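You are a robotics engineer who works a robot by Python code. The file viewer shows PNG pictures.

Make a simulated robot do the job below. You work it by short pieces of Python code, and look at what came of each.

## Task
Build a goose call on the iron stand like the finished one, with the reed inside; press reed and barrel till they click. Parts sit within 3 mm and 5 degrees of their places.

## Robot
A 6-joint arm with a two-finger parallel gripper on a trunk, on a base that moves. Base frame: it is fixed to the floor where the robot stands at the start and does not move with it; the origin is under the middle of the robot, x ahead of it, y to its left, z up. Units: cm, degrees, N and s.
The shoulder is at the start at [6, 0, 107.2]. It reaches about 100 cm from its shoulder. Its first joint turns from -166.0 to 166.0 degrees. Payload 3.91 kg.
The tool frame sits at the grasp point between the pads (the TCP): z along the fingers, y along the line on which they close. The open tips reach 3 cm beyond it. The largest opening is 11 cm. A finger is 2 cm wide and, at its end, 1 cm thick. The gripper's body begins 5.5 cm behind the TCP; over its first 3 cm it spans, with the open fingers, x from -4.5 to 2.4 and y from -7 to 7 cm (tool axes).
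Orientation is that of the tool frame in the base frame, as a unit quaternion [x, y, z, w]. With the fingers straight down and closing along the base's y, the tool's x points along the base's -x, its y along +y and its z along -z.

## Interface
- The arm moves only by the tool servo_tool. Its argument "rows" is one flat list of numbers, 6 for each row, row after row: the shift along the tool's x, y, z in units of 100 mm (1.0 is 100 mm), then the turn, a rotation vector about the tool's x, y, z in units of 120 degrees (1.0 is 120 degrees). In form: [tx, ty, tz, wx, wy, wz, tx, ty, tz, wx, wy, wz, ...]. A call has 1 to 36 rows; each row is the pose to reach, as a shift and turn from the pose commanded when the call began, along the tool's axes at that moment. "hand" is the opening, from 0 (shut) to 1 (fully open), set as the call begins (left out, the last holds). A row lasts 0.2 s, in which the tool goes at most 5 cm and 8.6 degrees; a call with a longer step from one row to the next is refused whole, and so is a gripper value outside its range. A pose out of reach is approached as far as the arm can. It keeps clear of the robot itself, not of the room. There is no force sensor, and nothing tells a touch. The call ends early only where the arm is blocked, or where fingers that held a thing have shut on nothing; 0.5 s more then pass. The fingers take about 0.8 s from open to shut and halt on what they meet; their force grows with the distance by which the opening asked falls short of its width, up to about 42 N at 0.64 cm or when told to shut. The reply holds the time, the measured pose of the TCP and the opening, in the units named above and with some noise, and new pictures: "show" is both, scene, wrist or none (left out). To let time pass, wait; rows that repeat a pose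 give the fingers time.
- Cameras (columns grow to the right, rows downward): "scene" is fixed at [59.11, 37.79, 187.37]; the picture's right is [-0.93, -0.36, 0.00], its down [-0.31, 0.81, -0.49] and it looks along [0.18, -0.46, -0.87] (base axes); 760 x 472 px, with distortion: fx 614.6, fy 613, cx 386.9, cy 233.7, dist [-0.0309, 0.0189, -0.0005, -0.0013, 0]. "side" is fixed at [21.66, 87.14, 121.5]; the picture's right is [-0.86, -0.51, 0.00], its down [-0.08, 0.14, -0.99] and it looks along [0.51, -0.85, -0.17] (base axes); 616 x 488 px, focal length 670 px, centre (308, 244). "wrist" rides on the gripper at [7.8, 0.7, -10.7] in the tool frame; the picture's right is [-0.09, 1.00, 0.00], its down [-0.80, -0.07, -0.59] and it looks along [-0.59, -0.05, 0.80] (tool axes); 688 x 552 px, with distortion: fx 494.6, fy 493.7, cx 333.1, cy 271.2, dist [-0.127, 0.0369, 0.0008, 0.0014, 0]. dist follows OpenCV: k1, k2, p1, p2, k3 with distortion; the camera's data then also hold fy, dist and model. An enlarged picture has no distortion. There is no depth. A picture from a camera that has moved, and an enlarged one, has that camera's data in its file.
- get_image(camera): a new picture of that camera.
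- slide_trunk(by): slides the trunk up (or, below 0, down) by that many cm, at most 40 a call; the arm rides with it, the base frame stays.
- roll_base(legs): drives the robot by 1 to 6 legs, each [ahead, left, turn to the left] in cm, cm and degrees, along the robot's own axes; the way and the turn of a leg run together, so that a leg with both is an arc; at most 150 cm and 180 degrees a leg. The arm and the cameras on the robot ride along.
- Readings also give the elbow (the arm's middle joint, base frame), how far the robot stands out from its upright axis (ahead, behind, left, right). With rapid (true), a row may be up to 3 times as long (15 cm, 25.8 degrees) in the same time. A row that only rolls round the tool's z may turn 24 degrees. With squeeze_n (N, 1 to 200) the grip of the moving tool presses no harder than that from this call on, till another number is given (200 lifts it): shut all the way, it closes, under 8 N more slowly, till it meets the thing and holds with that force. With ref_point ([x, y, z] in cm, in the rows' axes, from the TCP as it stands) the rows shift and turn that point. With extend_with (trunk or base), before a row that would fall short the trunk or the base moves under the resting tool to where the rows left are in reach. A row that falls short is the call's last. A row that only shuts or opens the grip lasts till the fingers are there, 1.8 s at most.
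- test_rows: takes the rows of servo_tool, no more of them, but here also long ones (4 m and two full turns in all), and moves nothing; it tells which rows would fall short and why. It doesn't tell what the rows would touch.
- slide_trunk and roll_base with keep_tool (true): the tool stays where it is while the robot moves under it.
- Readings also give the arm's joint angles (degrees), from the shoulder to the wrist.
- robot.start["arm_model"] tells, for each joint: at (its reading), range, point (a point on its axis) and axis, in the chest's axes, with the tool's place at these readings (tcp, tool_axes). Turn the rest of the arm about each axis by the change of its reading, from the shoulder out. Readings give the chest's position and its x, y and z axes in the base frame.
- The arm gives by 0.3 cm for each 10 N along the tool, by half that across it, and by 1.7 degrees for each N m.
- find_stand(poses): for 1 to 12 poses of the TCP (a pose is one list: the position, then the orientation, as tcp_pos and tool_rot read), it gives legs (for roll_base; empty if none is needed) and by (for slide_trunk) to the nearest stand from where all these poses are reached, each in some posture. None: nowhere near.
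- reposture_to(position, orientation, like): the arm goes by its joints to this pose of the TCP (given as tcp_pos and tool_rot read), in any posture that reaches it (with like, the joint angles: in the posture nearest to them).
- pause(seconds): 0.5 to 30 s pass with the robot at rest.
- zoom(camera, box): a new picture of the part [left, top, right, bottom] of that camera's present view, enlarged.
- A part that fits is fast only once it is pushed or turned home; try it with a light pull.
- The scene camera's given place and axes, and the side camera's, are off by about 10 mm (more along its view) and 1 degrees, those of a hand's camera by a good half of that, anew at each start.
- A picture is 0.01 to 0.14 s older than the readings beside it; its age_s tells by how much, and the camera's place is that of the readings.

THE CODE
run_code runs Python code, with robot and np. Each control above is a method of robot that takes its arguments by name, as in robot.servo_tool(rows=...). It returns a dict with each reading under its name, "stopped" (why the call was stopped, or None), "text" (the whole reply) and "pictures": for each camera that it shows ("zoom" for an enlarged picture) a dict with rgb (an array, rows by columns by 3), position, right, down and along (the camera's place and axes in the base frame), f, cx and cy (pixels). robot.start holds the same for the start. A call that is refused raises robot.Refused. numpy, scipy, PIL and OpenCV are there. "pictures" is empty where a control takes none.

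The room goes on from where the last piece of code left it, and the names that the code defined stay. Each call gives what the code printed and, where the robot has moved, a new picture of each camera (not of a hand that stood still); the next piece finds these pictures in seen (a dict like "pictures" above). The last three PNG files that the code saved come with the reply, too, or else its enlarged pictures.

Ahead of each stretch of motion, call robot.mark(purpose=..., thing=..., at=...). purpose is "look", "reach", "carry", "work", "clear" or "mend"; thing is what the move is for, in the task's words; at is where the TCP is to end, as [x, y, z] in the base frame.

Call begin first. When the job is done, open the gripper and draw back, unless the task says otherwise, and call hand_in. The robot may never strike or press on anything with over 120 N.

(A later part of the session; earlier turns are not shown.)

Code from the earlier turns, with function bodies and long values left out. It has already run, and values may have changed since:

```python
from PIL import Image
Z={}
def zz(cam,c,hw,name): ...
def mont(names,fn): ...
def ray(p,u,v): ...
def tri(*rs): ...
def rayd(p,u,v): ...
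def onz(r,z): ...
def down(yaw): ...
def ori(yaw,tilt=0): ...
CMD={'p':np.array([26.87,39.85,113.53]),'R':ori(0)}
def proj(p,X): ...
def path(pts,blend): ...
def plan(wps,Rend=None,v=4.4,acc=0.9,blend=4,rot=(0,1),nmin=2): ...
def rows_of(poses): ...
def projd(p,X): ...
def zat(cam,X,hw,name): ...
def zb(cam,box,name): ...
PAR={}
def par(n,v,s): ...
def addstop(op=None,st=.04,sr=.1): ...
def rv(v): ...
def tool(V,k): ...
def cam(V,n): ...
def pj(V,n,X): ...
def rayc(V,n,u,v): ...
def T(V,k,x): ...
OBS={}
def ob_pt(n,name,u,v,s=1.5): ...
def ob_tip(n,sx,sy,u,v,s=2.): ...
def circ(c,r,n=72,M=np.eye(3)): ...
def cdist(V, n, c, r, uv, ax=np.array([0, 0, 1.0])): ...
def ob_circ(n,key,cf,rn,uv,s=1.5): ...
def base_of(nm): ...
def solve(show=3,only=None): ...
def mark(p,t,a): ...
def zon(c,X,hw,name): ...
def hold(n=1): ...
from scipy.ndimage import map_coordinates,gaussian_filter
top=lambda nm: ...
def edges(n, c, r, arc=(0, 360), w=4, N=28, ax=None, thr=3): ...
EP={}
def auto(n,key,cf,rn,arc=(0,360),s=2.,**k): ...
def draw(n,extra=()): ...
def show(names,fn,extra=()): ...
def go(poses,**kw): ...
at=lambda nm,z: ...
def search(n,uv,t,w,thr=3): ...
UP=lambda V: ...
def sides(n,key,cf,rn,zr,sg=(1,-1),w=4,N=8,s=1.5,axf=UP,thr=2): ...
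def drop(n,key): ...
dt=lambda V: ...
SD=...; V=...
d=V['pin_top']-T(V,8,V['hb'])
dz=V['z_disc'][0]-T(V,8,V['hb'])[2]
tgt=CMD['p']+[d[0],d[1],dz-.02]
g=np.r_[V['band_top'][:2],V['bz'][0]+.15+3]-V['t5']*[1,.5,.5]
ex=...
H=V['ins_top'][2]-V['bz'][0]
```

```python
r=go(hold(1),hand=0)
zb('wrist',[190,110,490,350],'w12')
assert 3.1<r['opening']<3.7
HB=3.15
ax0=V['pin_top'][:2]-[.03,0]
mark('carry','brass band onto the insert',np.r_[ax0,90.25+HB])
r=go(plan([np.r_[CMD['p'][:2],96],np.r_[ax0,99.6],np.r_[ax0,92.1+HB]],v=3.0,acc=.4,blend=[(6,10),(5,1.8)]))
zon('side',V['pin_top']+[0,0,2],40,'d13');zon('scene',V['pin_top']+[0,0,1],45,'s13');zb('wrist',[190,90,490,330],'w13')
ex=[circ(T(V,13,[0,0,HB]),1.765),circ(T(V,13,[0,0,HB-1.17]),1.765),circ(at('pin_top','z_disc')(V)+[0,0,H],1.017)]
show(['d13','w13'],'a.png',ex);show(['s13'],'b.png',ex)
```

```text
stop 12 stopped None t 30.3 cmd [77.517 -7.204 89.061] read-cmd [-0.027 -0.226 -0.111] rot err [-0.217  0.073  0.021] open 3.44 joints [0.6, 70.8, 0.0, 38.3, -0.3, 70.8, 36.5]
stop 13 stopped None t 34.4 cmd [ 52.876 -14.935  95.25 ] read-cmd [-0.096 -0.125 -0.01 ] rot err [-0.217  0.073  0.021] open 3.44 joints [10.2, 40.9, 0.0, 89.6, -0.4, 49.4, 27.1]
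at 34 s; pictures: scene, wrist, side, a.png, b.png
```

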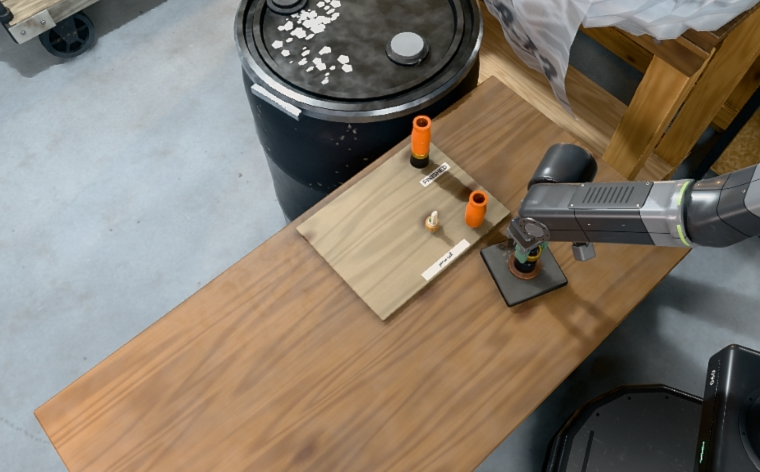

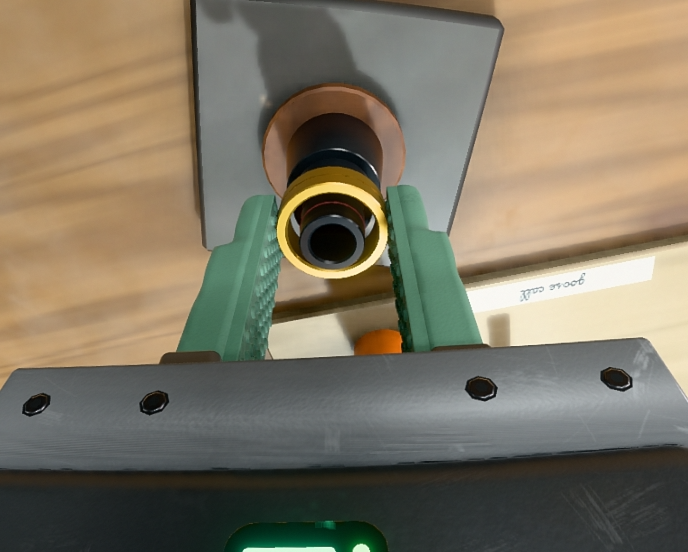

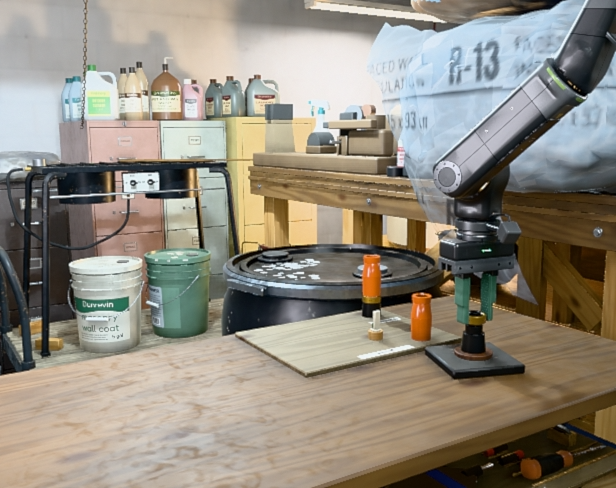

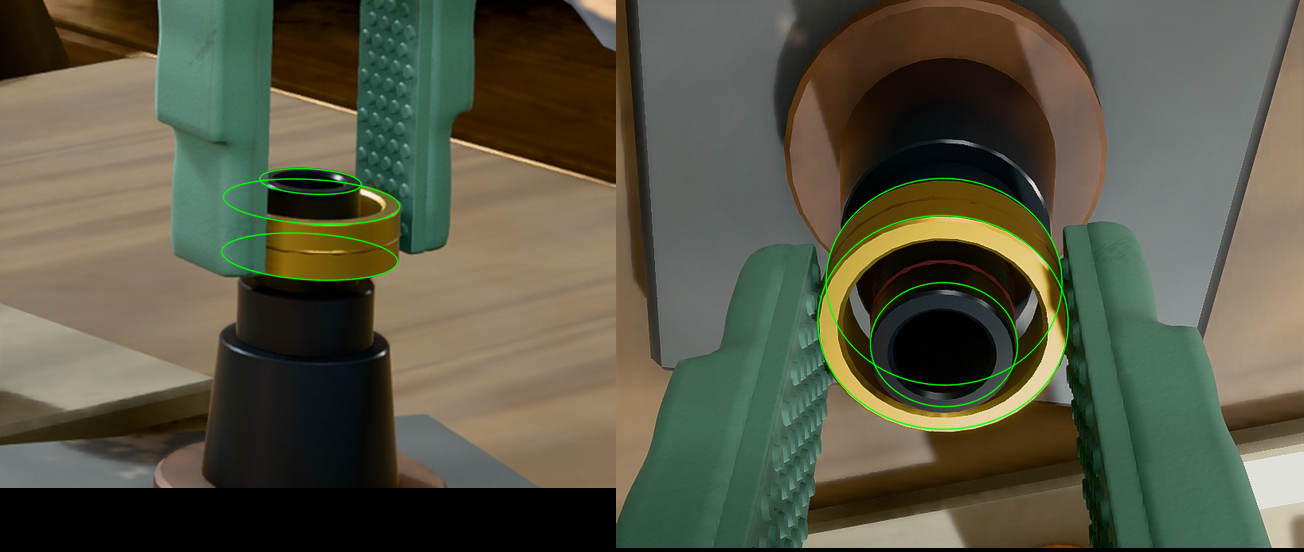

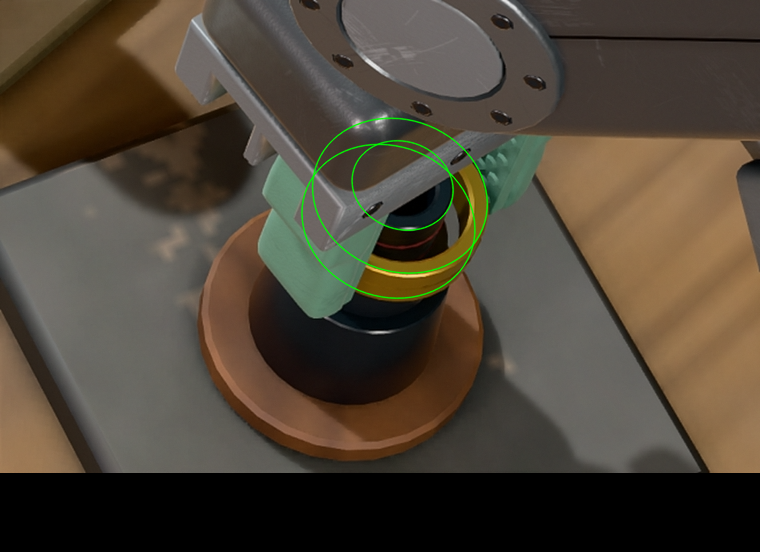

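```python
import time;t0=time.time()
for k in (9,10,11): OBS.pop(('tie',k),None)
par('ins3',at('pin_top','z_disc')(V)+[0,0,H],[.05,.05,.05]);par('hband',[0,0,3.13],.2);V={n:PAR[n][0] for n in PAR}
hbt=lambda k:(lambda V:T(V,k,V['hband']-[0,0,V['band_top'][2]-V['bz'][0]]))
for it in range(2):
    auto('w11','band',top('band_top'),'r_band',(95,265),w=7);auto('w11','bandb',base_of('band_top'),'r_band',(-80,80),s=4)
    for n in ('d11i','d13'): auto(n,'ten',top('ins3'),'r_ten',(110,250))
    sides('d11i','tens',top('ins3'),'r_ten',(-.6,-.15));auto('w13','ten',top('ins3'),'r_ten',(95,265),w=8)
    for n in ('d11i','s13','w13'): auto(n,'bell',at('ins3','z_disc'),'r_bell',(-70,70),w=5)
    auto('w13','band',hbt(13),'r_band',(100,260),w=5);auto('w13','bandb',lambda V:T(V,13,V['hband']),'r_band',(-70,70),w=5)
    auto('w12','band',hbt(12),'r_band',(100,260),w=5)
    for n in ('d13','s13'): auto(n,'bandb',lambda V:T(V,13,V['hband']),'r_band',(0,80),w=5);sides(n,'bands',hbt(13),'r_band',(-1,-.1),sg=(1,))
    V,SD=solve(3,only=None if it else ['t11','t12','t13','hband','ins3'])
for n in ('t11','t13','r13','hband','pin_top','ins3','z_disc','bz','hold','bar_top'): print(n,V[n],SD[n])
print(T(V,13,V['hband']),T(V,13,V['hband'])-V['ins3'],time.time()-t0)
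show(['d13','w13'],'a.png');show(['s13'],'b.png')
```

```text
res ('w13', 'ten') (np.float64(2.0585872358463746), np.float64(6.722362924424126))
res ('w13', 'bell') (np.float64(0.8548643871838302), np.float64(3.69193712845038))
cost 148.0721251440476
cost 145.32817056737372
t11 [ 0.006  0.03  -0.061] [0.036 0.035 0.044]
t13 [-0.028  0.068 -0.094] [0.038 0.038 0.04 ]
r13 [-0.202 -0.075  0.001] [0.134 0.122 0.173]
hband [0.039 0.004 3.018] [0.025 0.011 0.042]
pin_top [ 52.908 -14.953  90.347] [0.036 0.037 0.046]
ins3 [ 52.921 -14.944  93.707] [0.036 0.036 0.035]
z_disc [87.356] [0.037]
bz [85.891] [0.037]
hold [ 71.19  -17.223  90.932] [ 0.031  0.032 50.   ]
bar_top [ 64.235 -21.248  93.644] [0.031 0.035 0.036]
[ 52.823 -14.851  92.138] [-0.098  0.093 -1.57 ] 7.784651041030884
at 34 s; pictures: a.png, b.png
```

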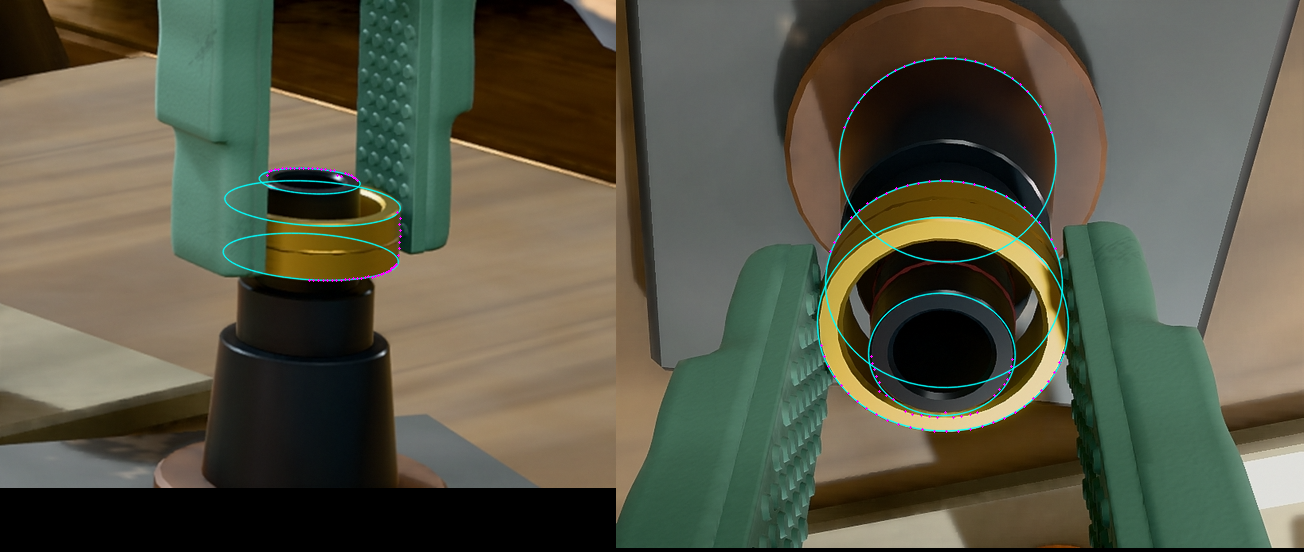

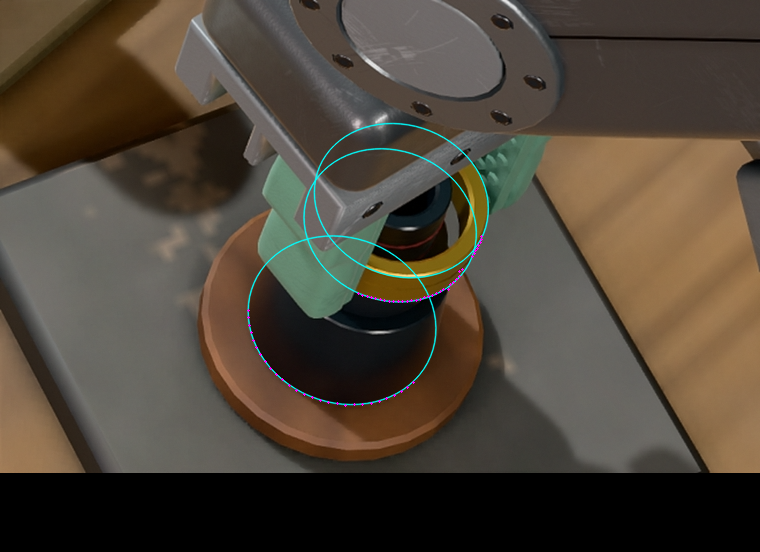

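```python
drop('w13','ten');ob_circ('w13','ten',top('ins3'),'r_ten',[(870.5-616,351),(1016-616,351),(944-616,289),(943-616,412)],1.)
V,SD=solve(3)
d=V['ins3']-T(V,13,V['hband']);print(d)
d=d*[.7,1,0]
tgt=CMD['p']+[d[0],d[1],90.3-T(V,13,V['hband'])[2]]
mark('carry','brass band onto the insert',tgt)
r=go(plan([CMD['p']+[d[0],d[1],-.2],tgt],v=.45,acc=.2,blend=.15))
zon('side',V['pin_top']+[0,0,2],40,'d14');zb('wrist',[190,90,490,330],'w14')
ex=[circ(T(V,14,V['hband']),1.765),circ(V['ins3'],1.017)]
show(['d14','w14'],'a.png',ex)
```

```text
cost 122.3762889558423
[ 0.08  -0.051  1.57 ]
stop 14 stopped None t 36.0 cmd [ 52.932 -14.986  93.419] read-cmd [-0.022 -0.394  0.061] rot err [-0.254 -0.036  0.021] open 3.44 joints [10.3, 42.9, 0.0, 89.9, -0.4, 47.1, 27.0]
at 36 s; pictures: scene, wrist, side, a.png
```

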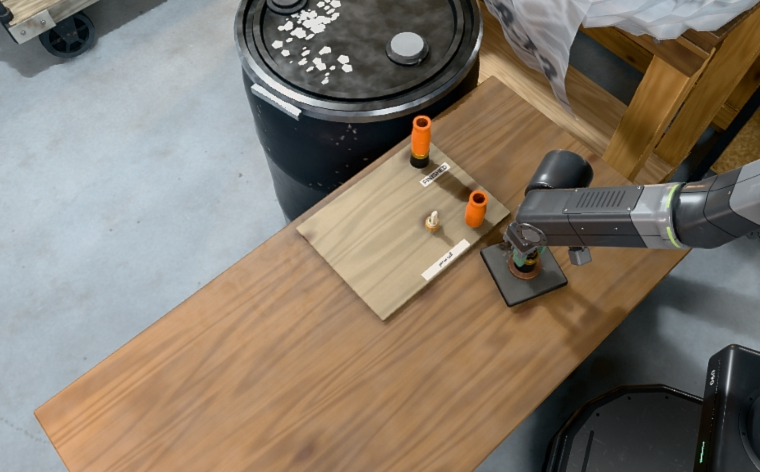

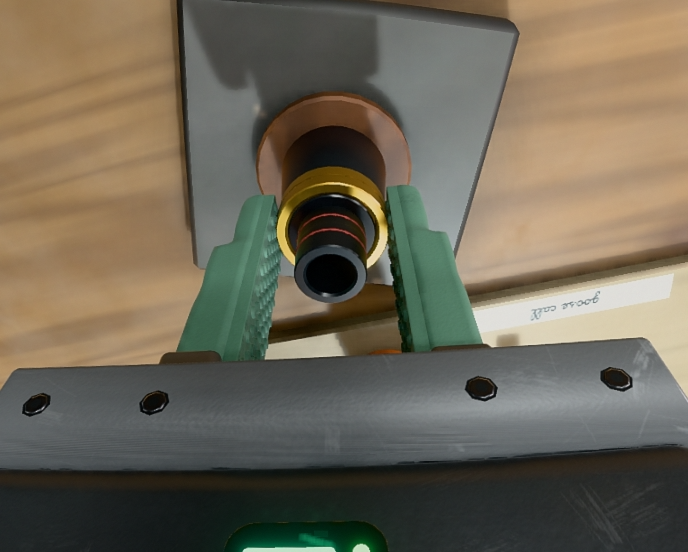

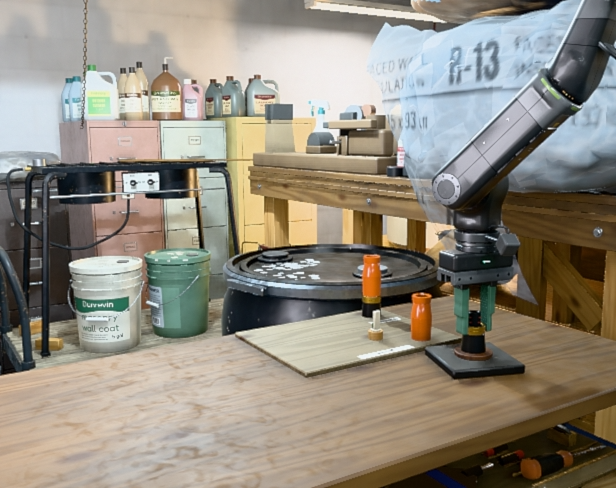

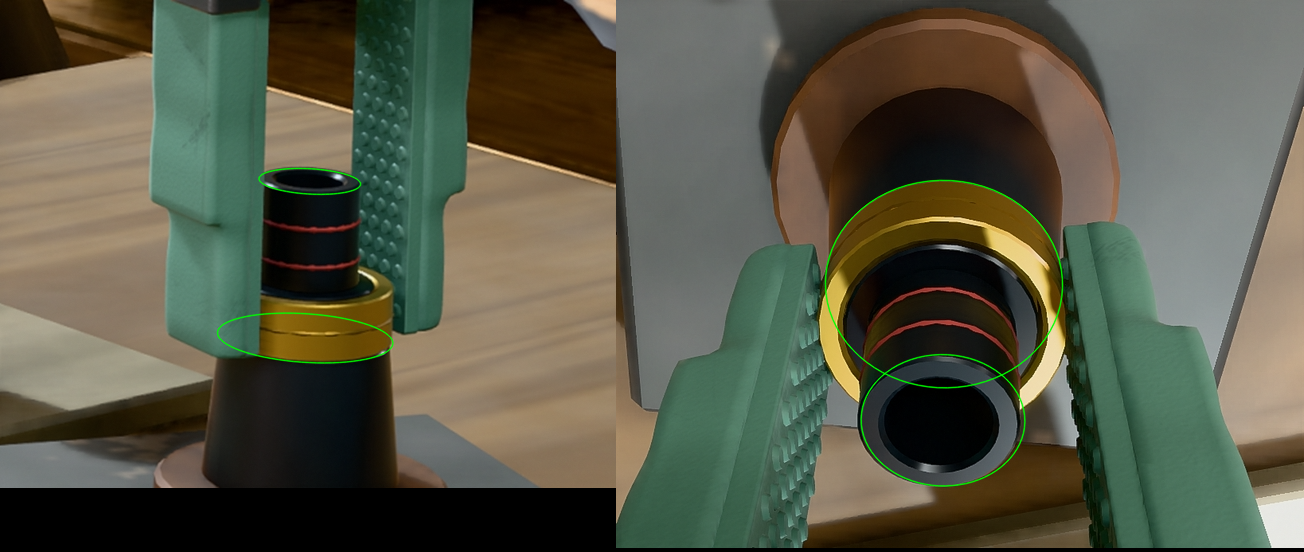

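```python
def up(n,box,k,fn):
    im=Image.fromarray(Z[n]['rgb']).crop(box);return np.array(im.resize((im.width*k,im.height*k),Image.BICUBIC))
Image.fromarray(np.hstack([up('s_reed',(280,70,480,350),3,0),up('d_reed',(210,50,410,330),3,0)])).save('a.png');show(['w4r'],'b.png')
zt_=V['reed_top'][2]
a=onz(rayc(V,'s_reed',354,140),zt_);b=onz(rayc(V,'s_reed',416,92),zt_);print(a,b,np.linalg.norm(a-b),np.degrees(np.arctan2(*(a-b)[1::-1])),(a+b)/2-V['hold'])
a=onz(rayc(V,'s_reed',379,172),zt_-.12);b=onz(rayc(V,'s_reed',449,118),zt_-.12);print(a,b,np.linalg.norm(a-b),np.degrees(np.arctan2(*(a-b)[1::-1])),(a+b)/2-V['hold'])
for z in np.arange(85.9,91.2,.25): print(round(z,2),pj(V,'d_reed',np.r_[V['hold'][:2],z]))
```

```text
[ 71.476 -16.766  90.936] [ 71.002 -17.644  90.936] 0.9982169540704208 61.6032088538109 [0.047 0.018 0.005]
[ 71.076 -16.526  90.816] [ 70.538 -17.513  90.816] 1.1246856080713736 61.42414290696381 [-0.385  0.204 -0.115]
85.9 [[302.721 415.058]]
86.15 [[302.864 397.618]]
86.4 [[303.007 380.165]]
86.65 [[303.151 362.701]]
86.9 [[303.295 345.225]]
87.15 [[303.438 327.736]]
87.4 [[303.582 310.236]]
87.65 [[303.726 292.724]]
87.9 [[303.87  275.199]]
88.15 [[304.015 257.663]]
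88.4 [[304.159 240.115]]
88.65 [[304.303 222.554]]
88.9 [[304.448 204.982]]
89.15 [[304.592 187.397]]
89.4 [[304.737 169.801]]
89.65 [[304.882 152.192]]
89.9 [[305.026 134.571]]
90.15 [[305.171 116.938]]
90.4 [[305.316  99.293]]
90.65 [[305.462  81.636]]
90.9 [[305.607  63.967]]
91.15 [[305.752  46.285]]
at 36 s; pictures: a.png, b.png
```

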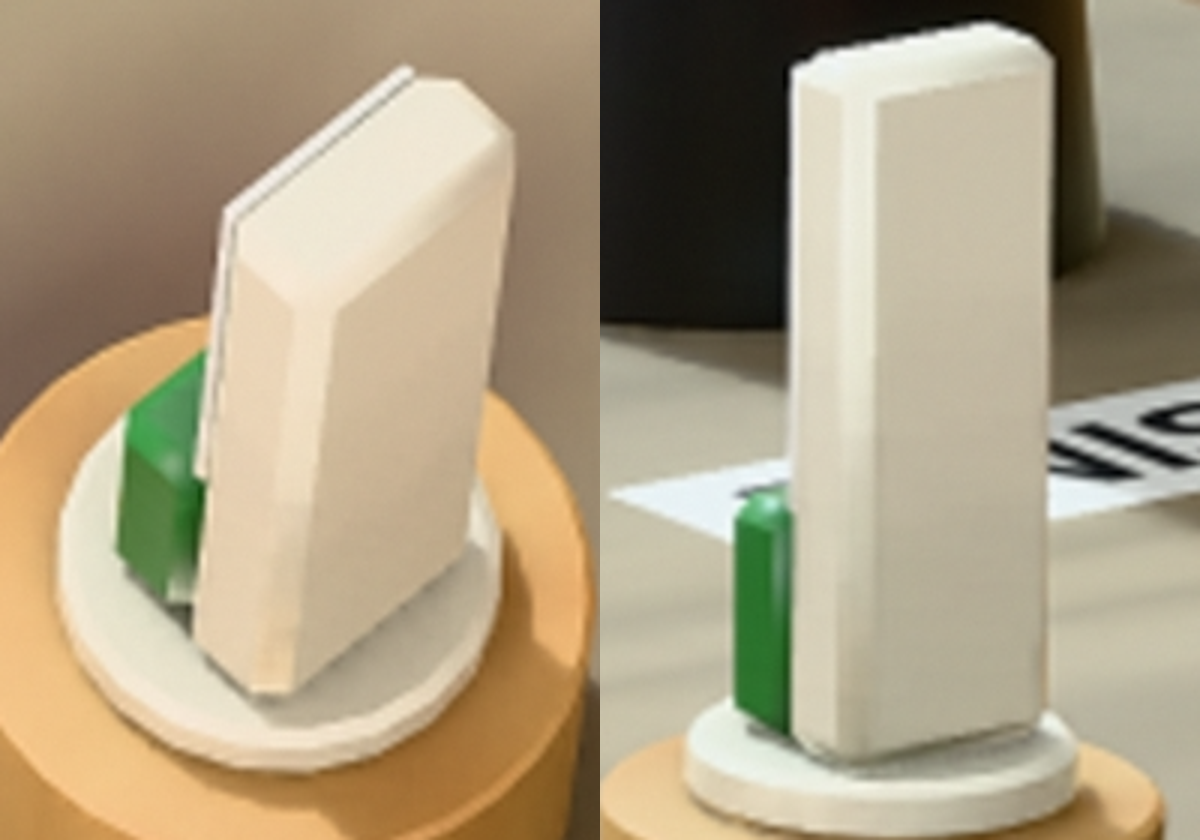

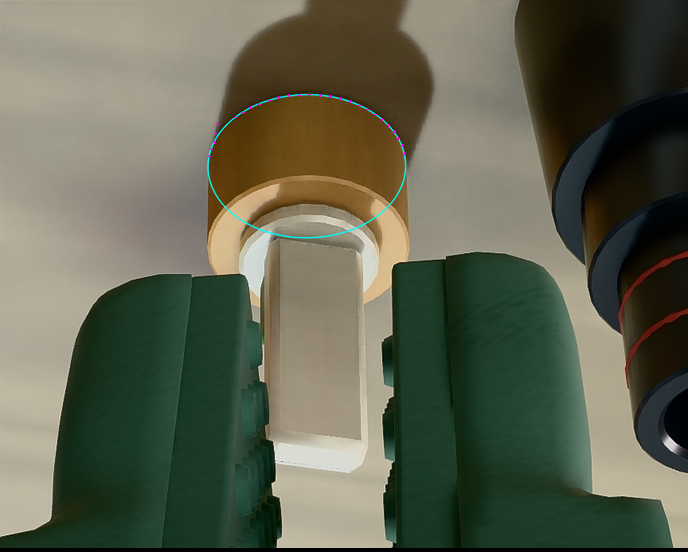

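```python
mark('clear','brass band on the insert',CMD['p'])
r=go(hold(1),hand=0.42);OBS.pop(('tie',14),None);OBS.pop(('tie',15),None)
zb('wrist',[190,90,490,330],'w15')
g=np.r_[V['hold'][:2]-[.01,0],90.82]
mark('reach','reed',g)
r=go(plan([np.r_[CMD['p'][:2],99],np.r_[g[:2],99],g],ori(-28.5),v=2.8,acc=.5,blend=[(3.5,5),(3.5,3.5)],rot=(.15,.75)));OBS.pop(('tie',16),None)
zon('side',np.r_[V['hold'][:2],88.7],32,'d16');zb('wrist',[210,130,460,330],'w16');zon('side',V['pin_top']+[0,0,0],42,'d16i')
ex=[circ(np.r_[V['hold'][:2],87.57],.9),circ(base_of('hold')(V),1.3)]+[T(V,16,[[.97,s*2.4,0],[.97,s*2.4,2.98],[-.97,s*2.4,2.98],[-.97,s*2.4,0]]) for s in (1,-1)]
show(['d16','w16'],'a.png',ex);show(['d16i','w15'],'b.png',[circ(V['ins3'],1.017)])
```

```text
stop 15 stopped None t 37.3 cmd [ 52.932 -14.986  93.419] read-cmd [-0.022 -0.384  0.021] rot err [-0.217  0.073  0.021] open 4.64 joints [10.3, 43.0, 0.0, 89.9, -0.4, 47.1, 26.9]
stop 16 stopped None t 41.0 cmd [ 71.182 -17.224  90.82 ] read-cmd [-0.122 -0.336  0.09 ] rot err [-0.361 -0.026 -0.101] open 4.64 joints [9.4, 63.3, 0.0, 51.3, -0.3, 65.2, 19.3]
at 41 s; pictures: scene, wrist, side, a.png, b.png
```

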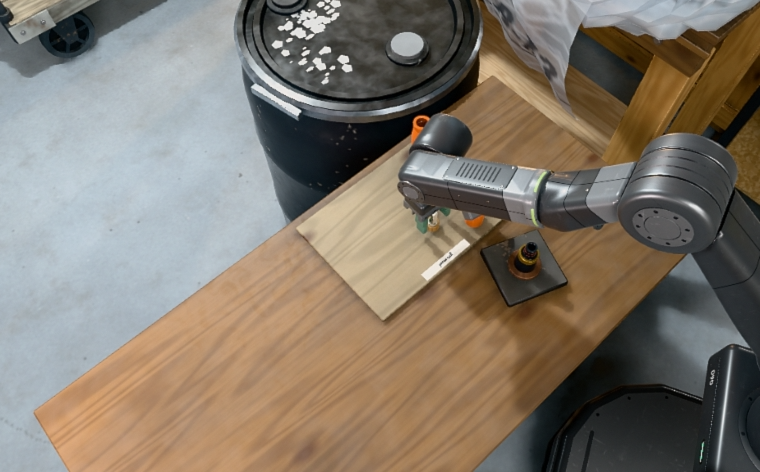

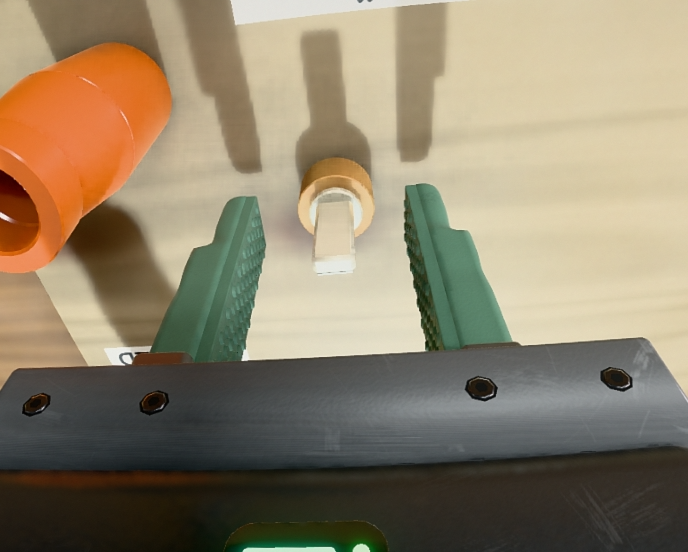

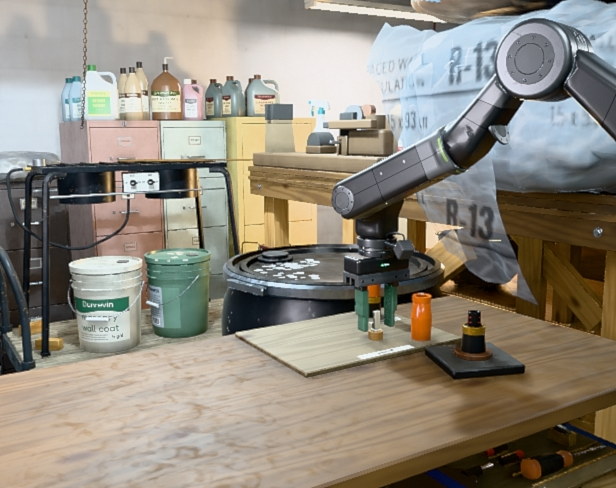

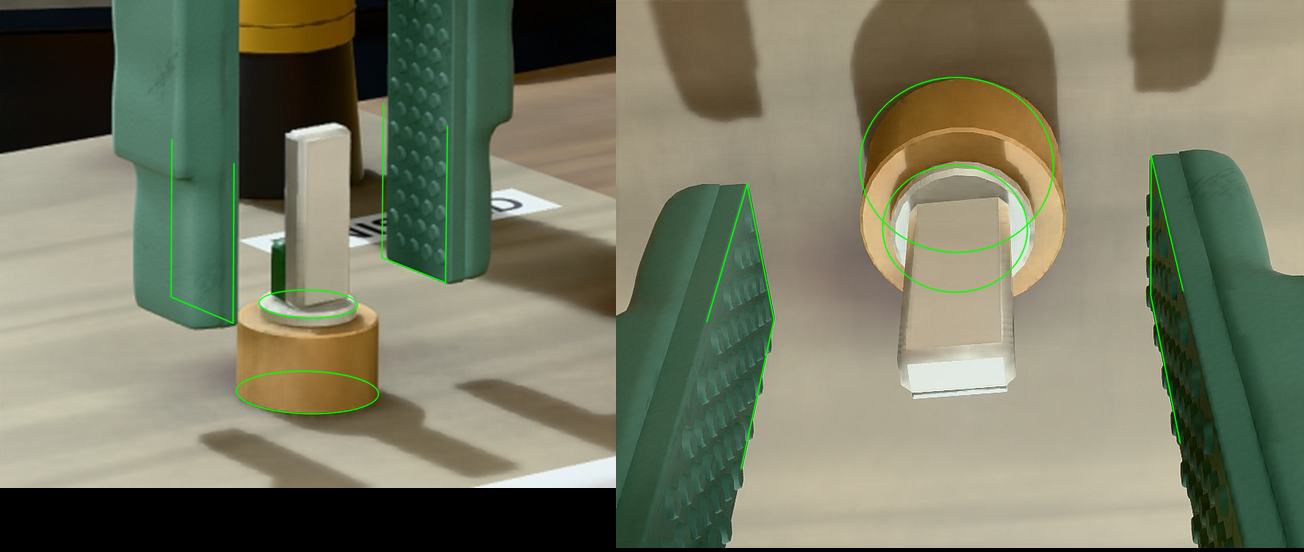

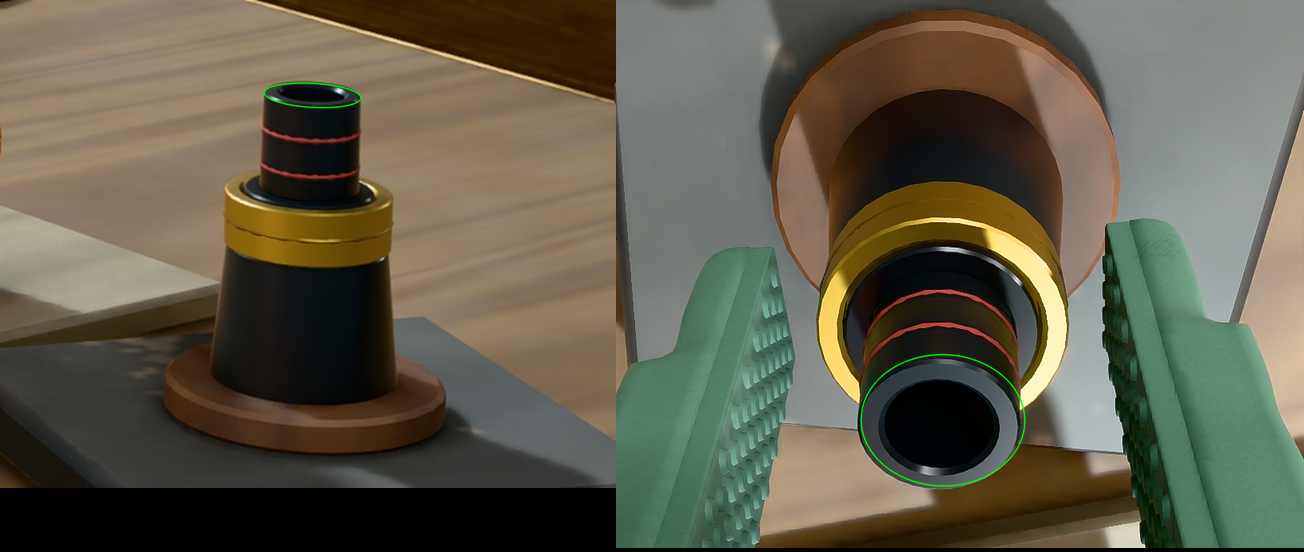

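```python
p1=CMD['p']+CMD['R'].apply([0,.06,0])
r=go([(p1,CMD['R'])]*5,hand=0)
zb('wrist',[240,130,430,290],'w17')
assert 0.9<r['opening']<1.5
mark('carry','reed out of its holder',CMD['p']+[0,0,3])
r=go(plan([CMD['p']+[0,0,3]],v=1.0,acc=.35))
zon('side',np.r_[V['hold'][:2],89.5],32,'d18');zb('wrist',[240,130,430,290],'w18')
show(['d18'],'a.png');show(['w17','w18'],'b.png')
```

```text
stop 17 stopped None t 42.6 cmd [ 71.211 -17.171  90.82 ] read-cmd [-0.091 -0.329  0.01 ] rot err [-0.333  0.085 -0.101] open 1.13 joints [9.4, 63.4, 0.0, 51.1, -0.3, 65.5, 19.3]
stop 18 stopped None t 44.1 cmd [ 71.211 -17.171  93.82 ] read-cmd [-0.061 -0.229  0.05 ] rot err [-0.333  0.085 -0.101] open 1.13 joints [9.3, 61.1, 0.0, 50.4, -0.3, 68.5, 19.3]
at 44 s; pictures: scene, wrist, side, a.png, b.png
```

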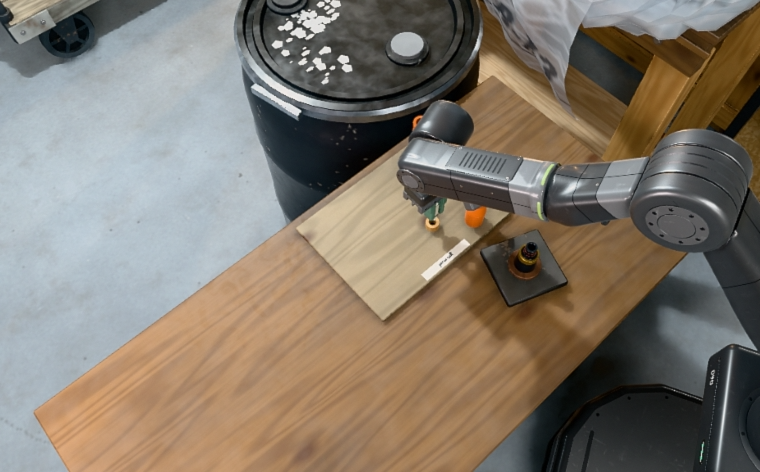

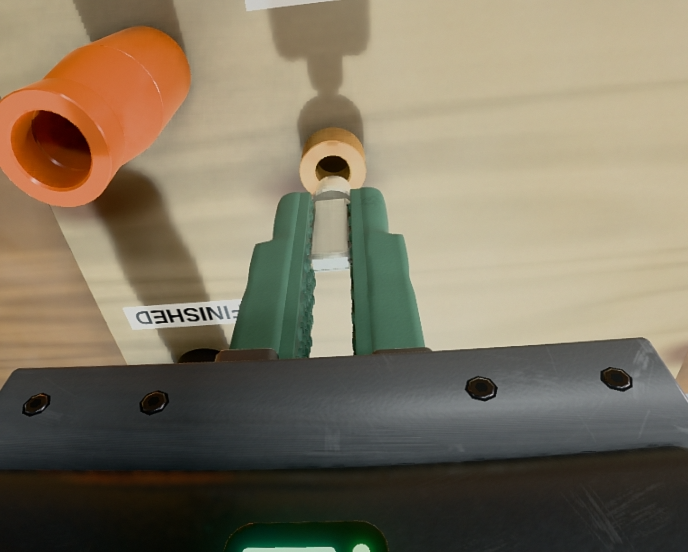

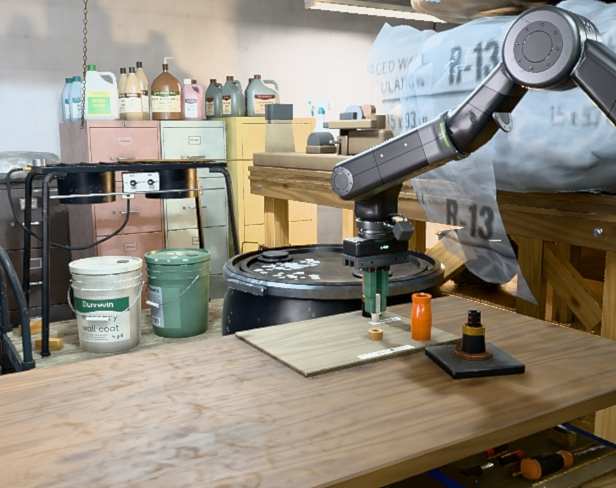

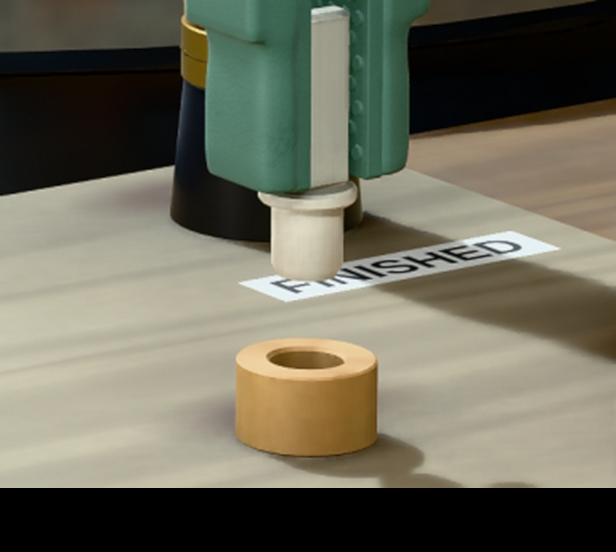

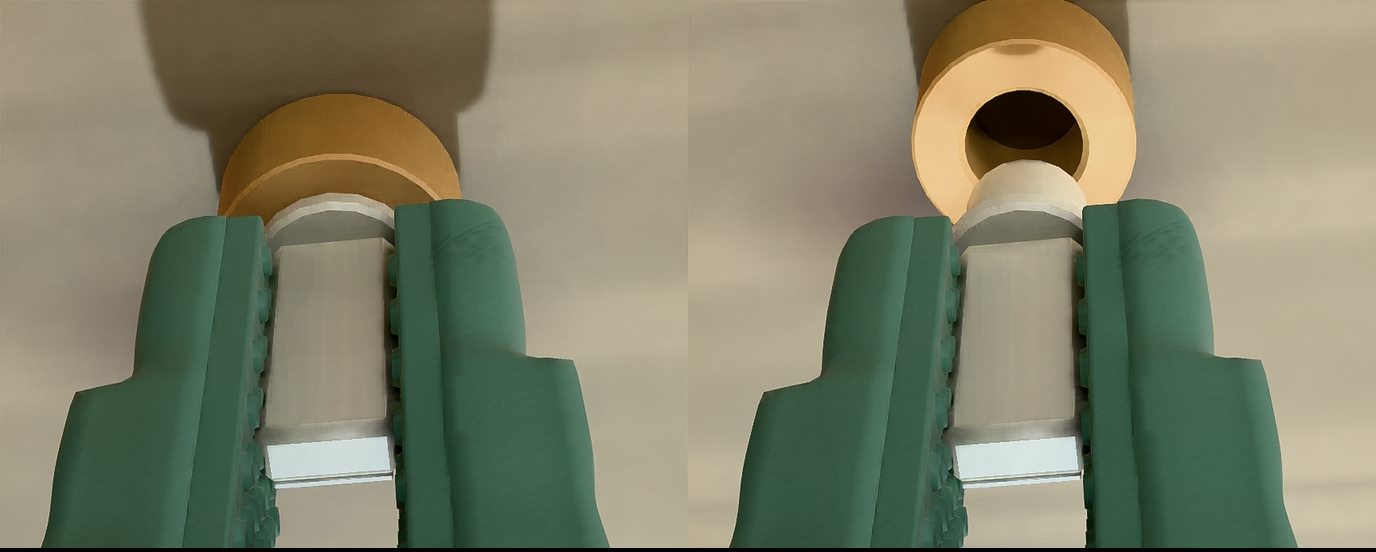

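```python
tgt=np.r_[V['ins3'][:2]+[.08,-.02],99.1]
mark('carry','reed into the insert',tgt-[0,0,1.9])
r=go(plan([np.r_[CMD['p'][:2],100.2],np.r_[tgt[:2],100.2],tgt],v=2.4,acc=.45,blend=[(5,6),(4,1.0)]))
zon('side',V['ins3']+[0,0,.7],30,'d19');zon('scene',V['ins3'],36,'s19');zb('wrist',[240,110,430,290],'w19')
ex=[circ(T(V,19,[0,0,4.7]),.65),circ(T(V,19,[0,0,3.49]),.9),circ(V['ins3'],1.017)]
show(['d19','w19'],'a.png',ex);show(['s19'],'b.png',ex)
```

```text
stop 19 stopped None t 47.4 cmd [ 52.999 -14.954  99.1  ] read-cmd [-0.009 -0.136  0.01 ] rot err [-0.194  0.167 -0.212] open 1.13 joints [10.1, 37.5, 0.0, 87.5, -0.3, 55.0, 18.6]
at 47 s; pictures: scene, wrist, side, a.png, b.png
```

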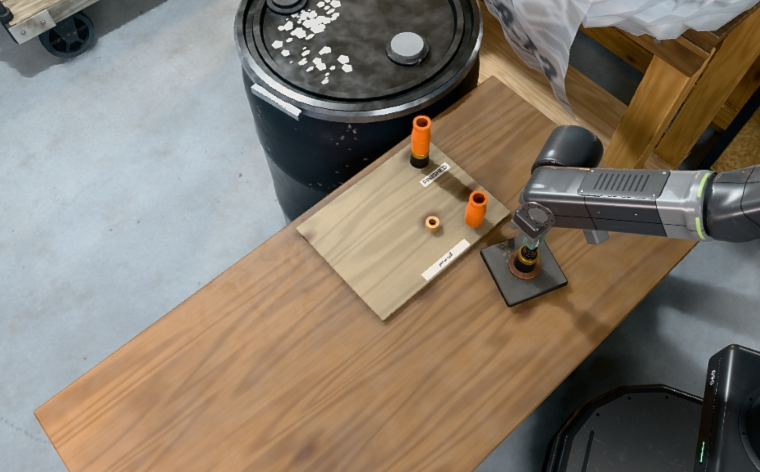

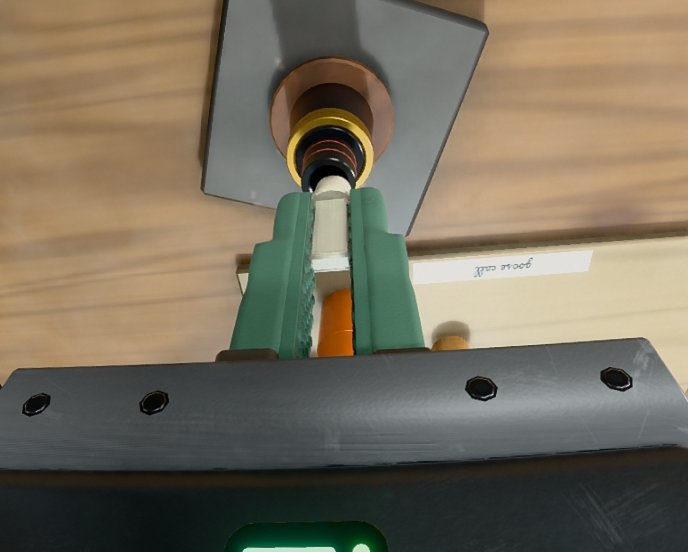

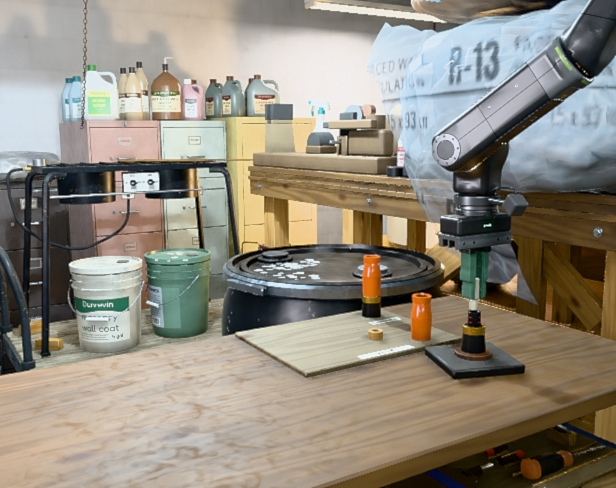

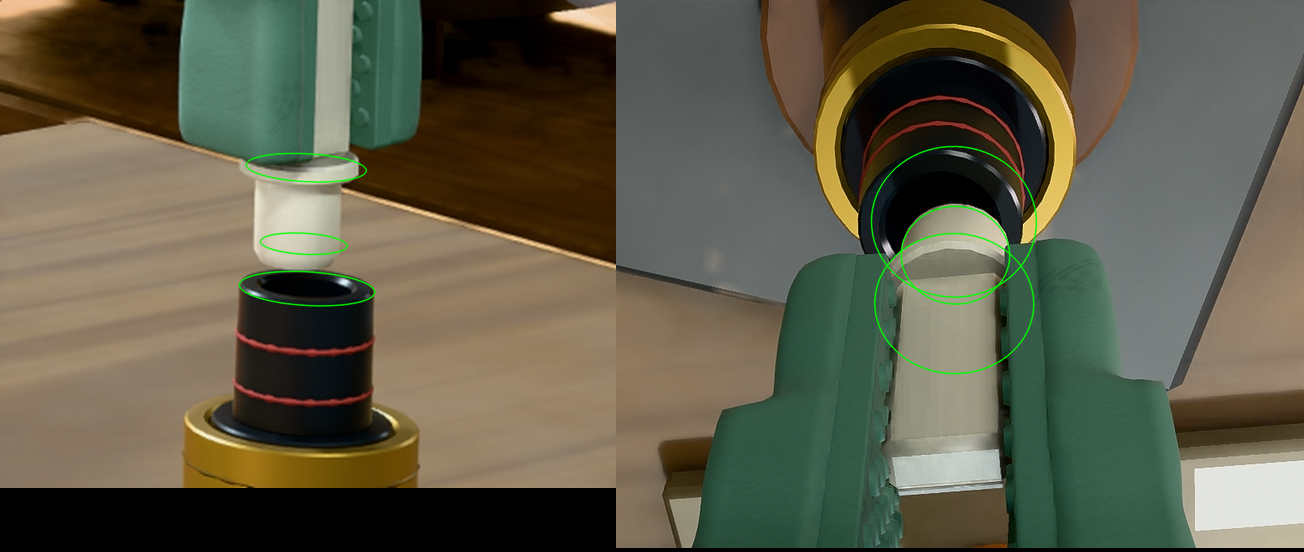

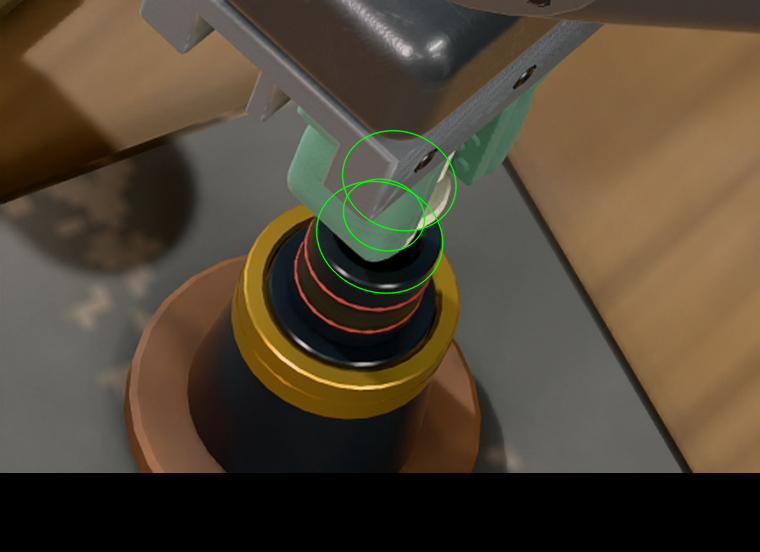

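```python
d=np.array([-.14,-.09,0]);p0=CMD['p'].copy()
mark('carry','reed into the insert',p0+d-[0,0,1.2])
r=go([(p0+d*.7-[0,0,.03],CMD['R']),(p0+d-[0,0,.15],CMD['R'])]+[(p0+d-[0,0,z],CMD['R']) for z in (.35,.6,.85,1.08,1.2)])
zon('side',V['ins3']+[0,0,.7],30,'d20');zb('wrist',[240,110,430,290],'w20')
ex=[circ(T(V,20,[0,0,3.55]),.9),circ(V['ins3'],1.017)]
show(['d20','w20'],'a.png',ex)
```

```text
stop 20 stopped None t 49.1 cmd [ 52.859 -15.044  97.9  ] read-cmd [-0.029 -0.246 -0.05 ] rot err [-0.194  0.167 -0.212] open 1.12 joints [10.3, 38.5, 0.0, 88.4, -0.3, 53.2, 18.4]
at 49 s; pictures: scene, wrist, side, a.png
```

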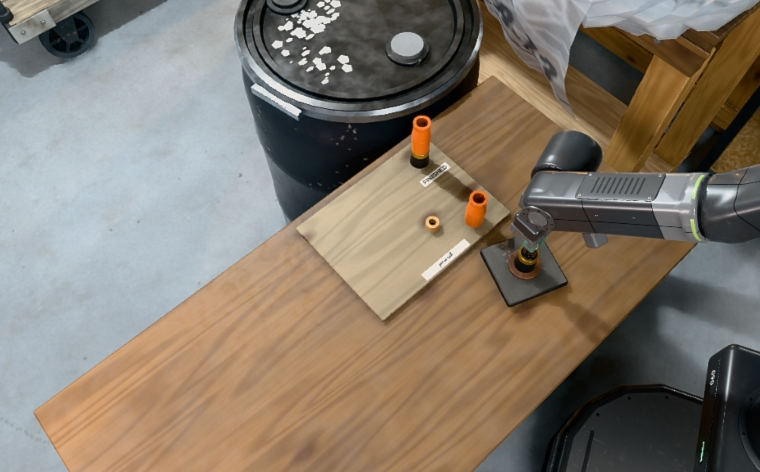

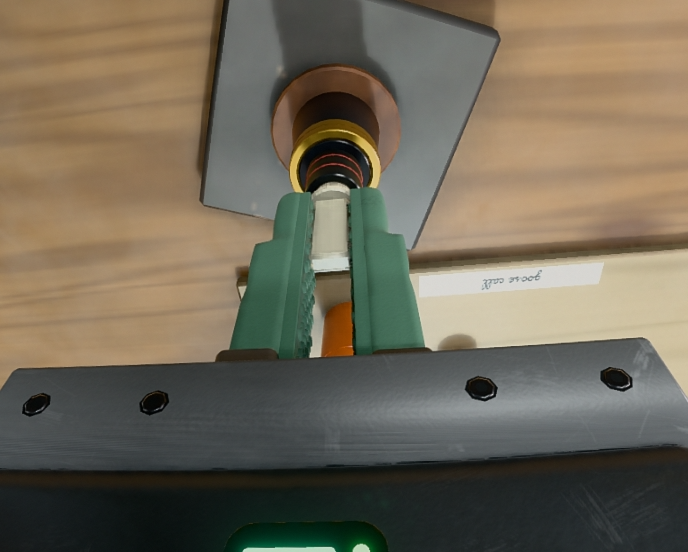

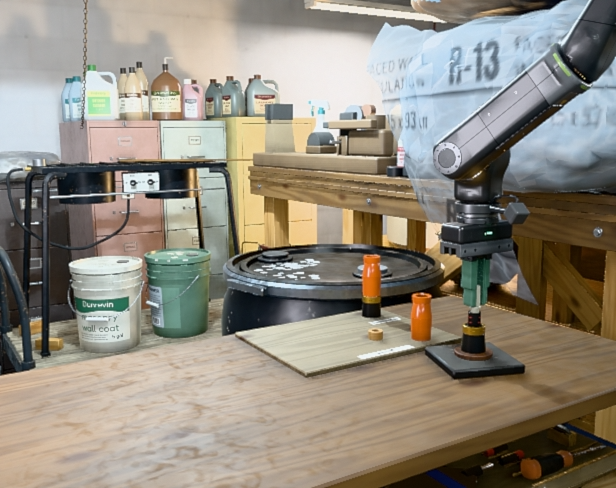

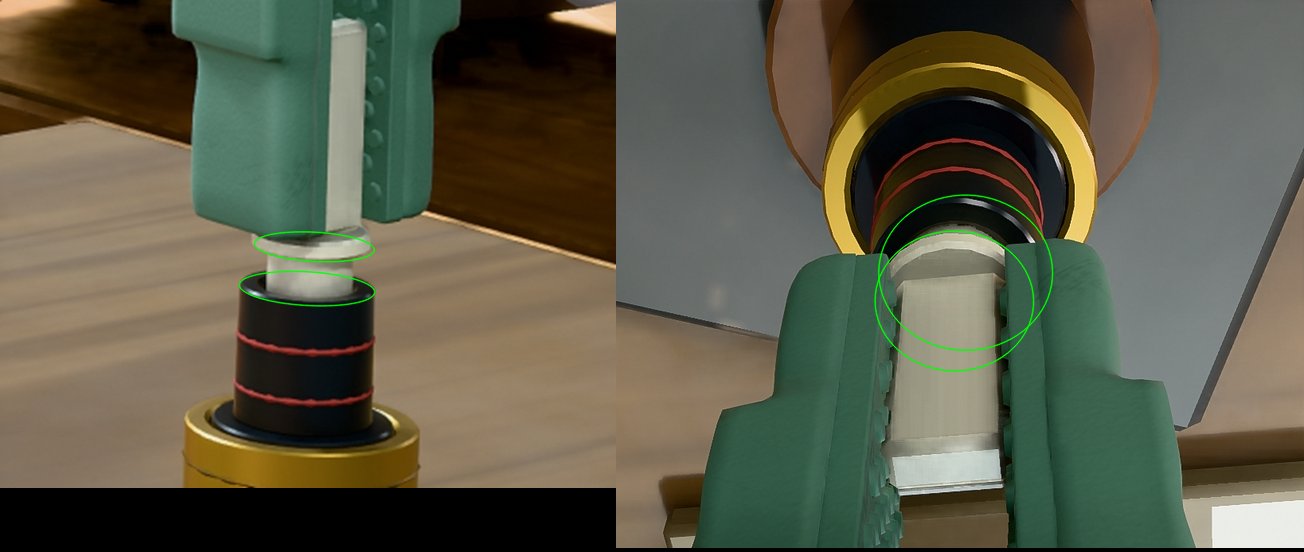

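```python
zseat=CMD['p'][2]-.65
tgt=np.r_[CMD['p'][:2]+[.01,.01],zseat-1.0]
mark('work','press the reed till it clicks',np.r_[tgt[:2],zseat])
r=go(plan([tgt],v=.3,acc=.15))
zon('side',V['ins3']+[0,0,.7],30,'d21');zb('wrist',[240,110,430,290],'w21')
show(['d21','w21'],'a.png')
```

```text
stop 21 stopped None t 50.9 cmd [ 52.869 -15.034  96.25 ] read-cmd [-0.139 -0.236  1.01 ] rot err [-0.222  0.056  0.011] open 1.12 joints [10.4, 39.3, 0.0, 88.5, -0.3, 52.1, 18.3]
at 51 s; pictures: scene, wrist, side, a.png
```

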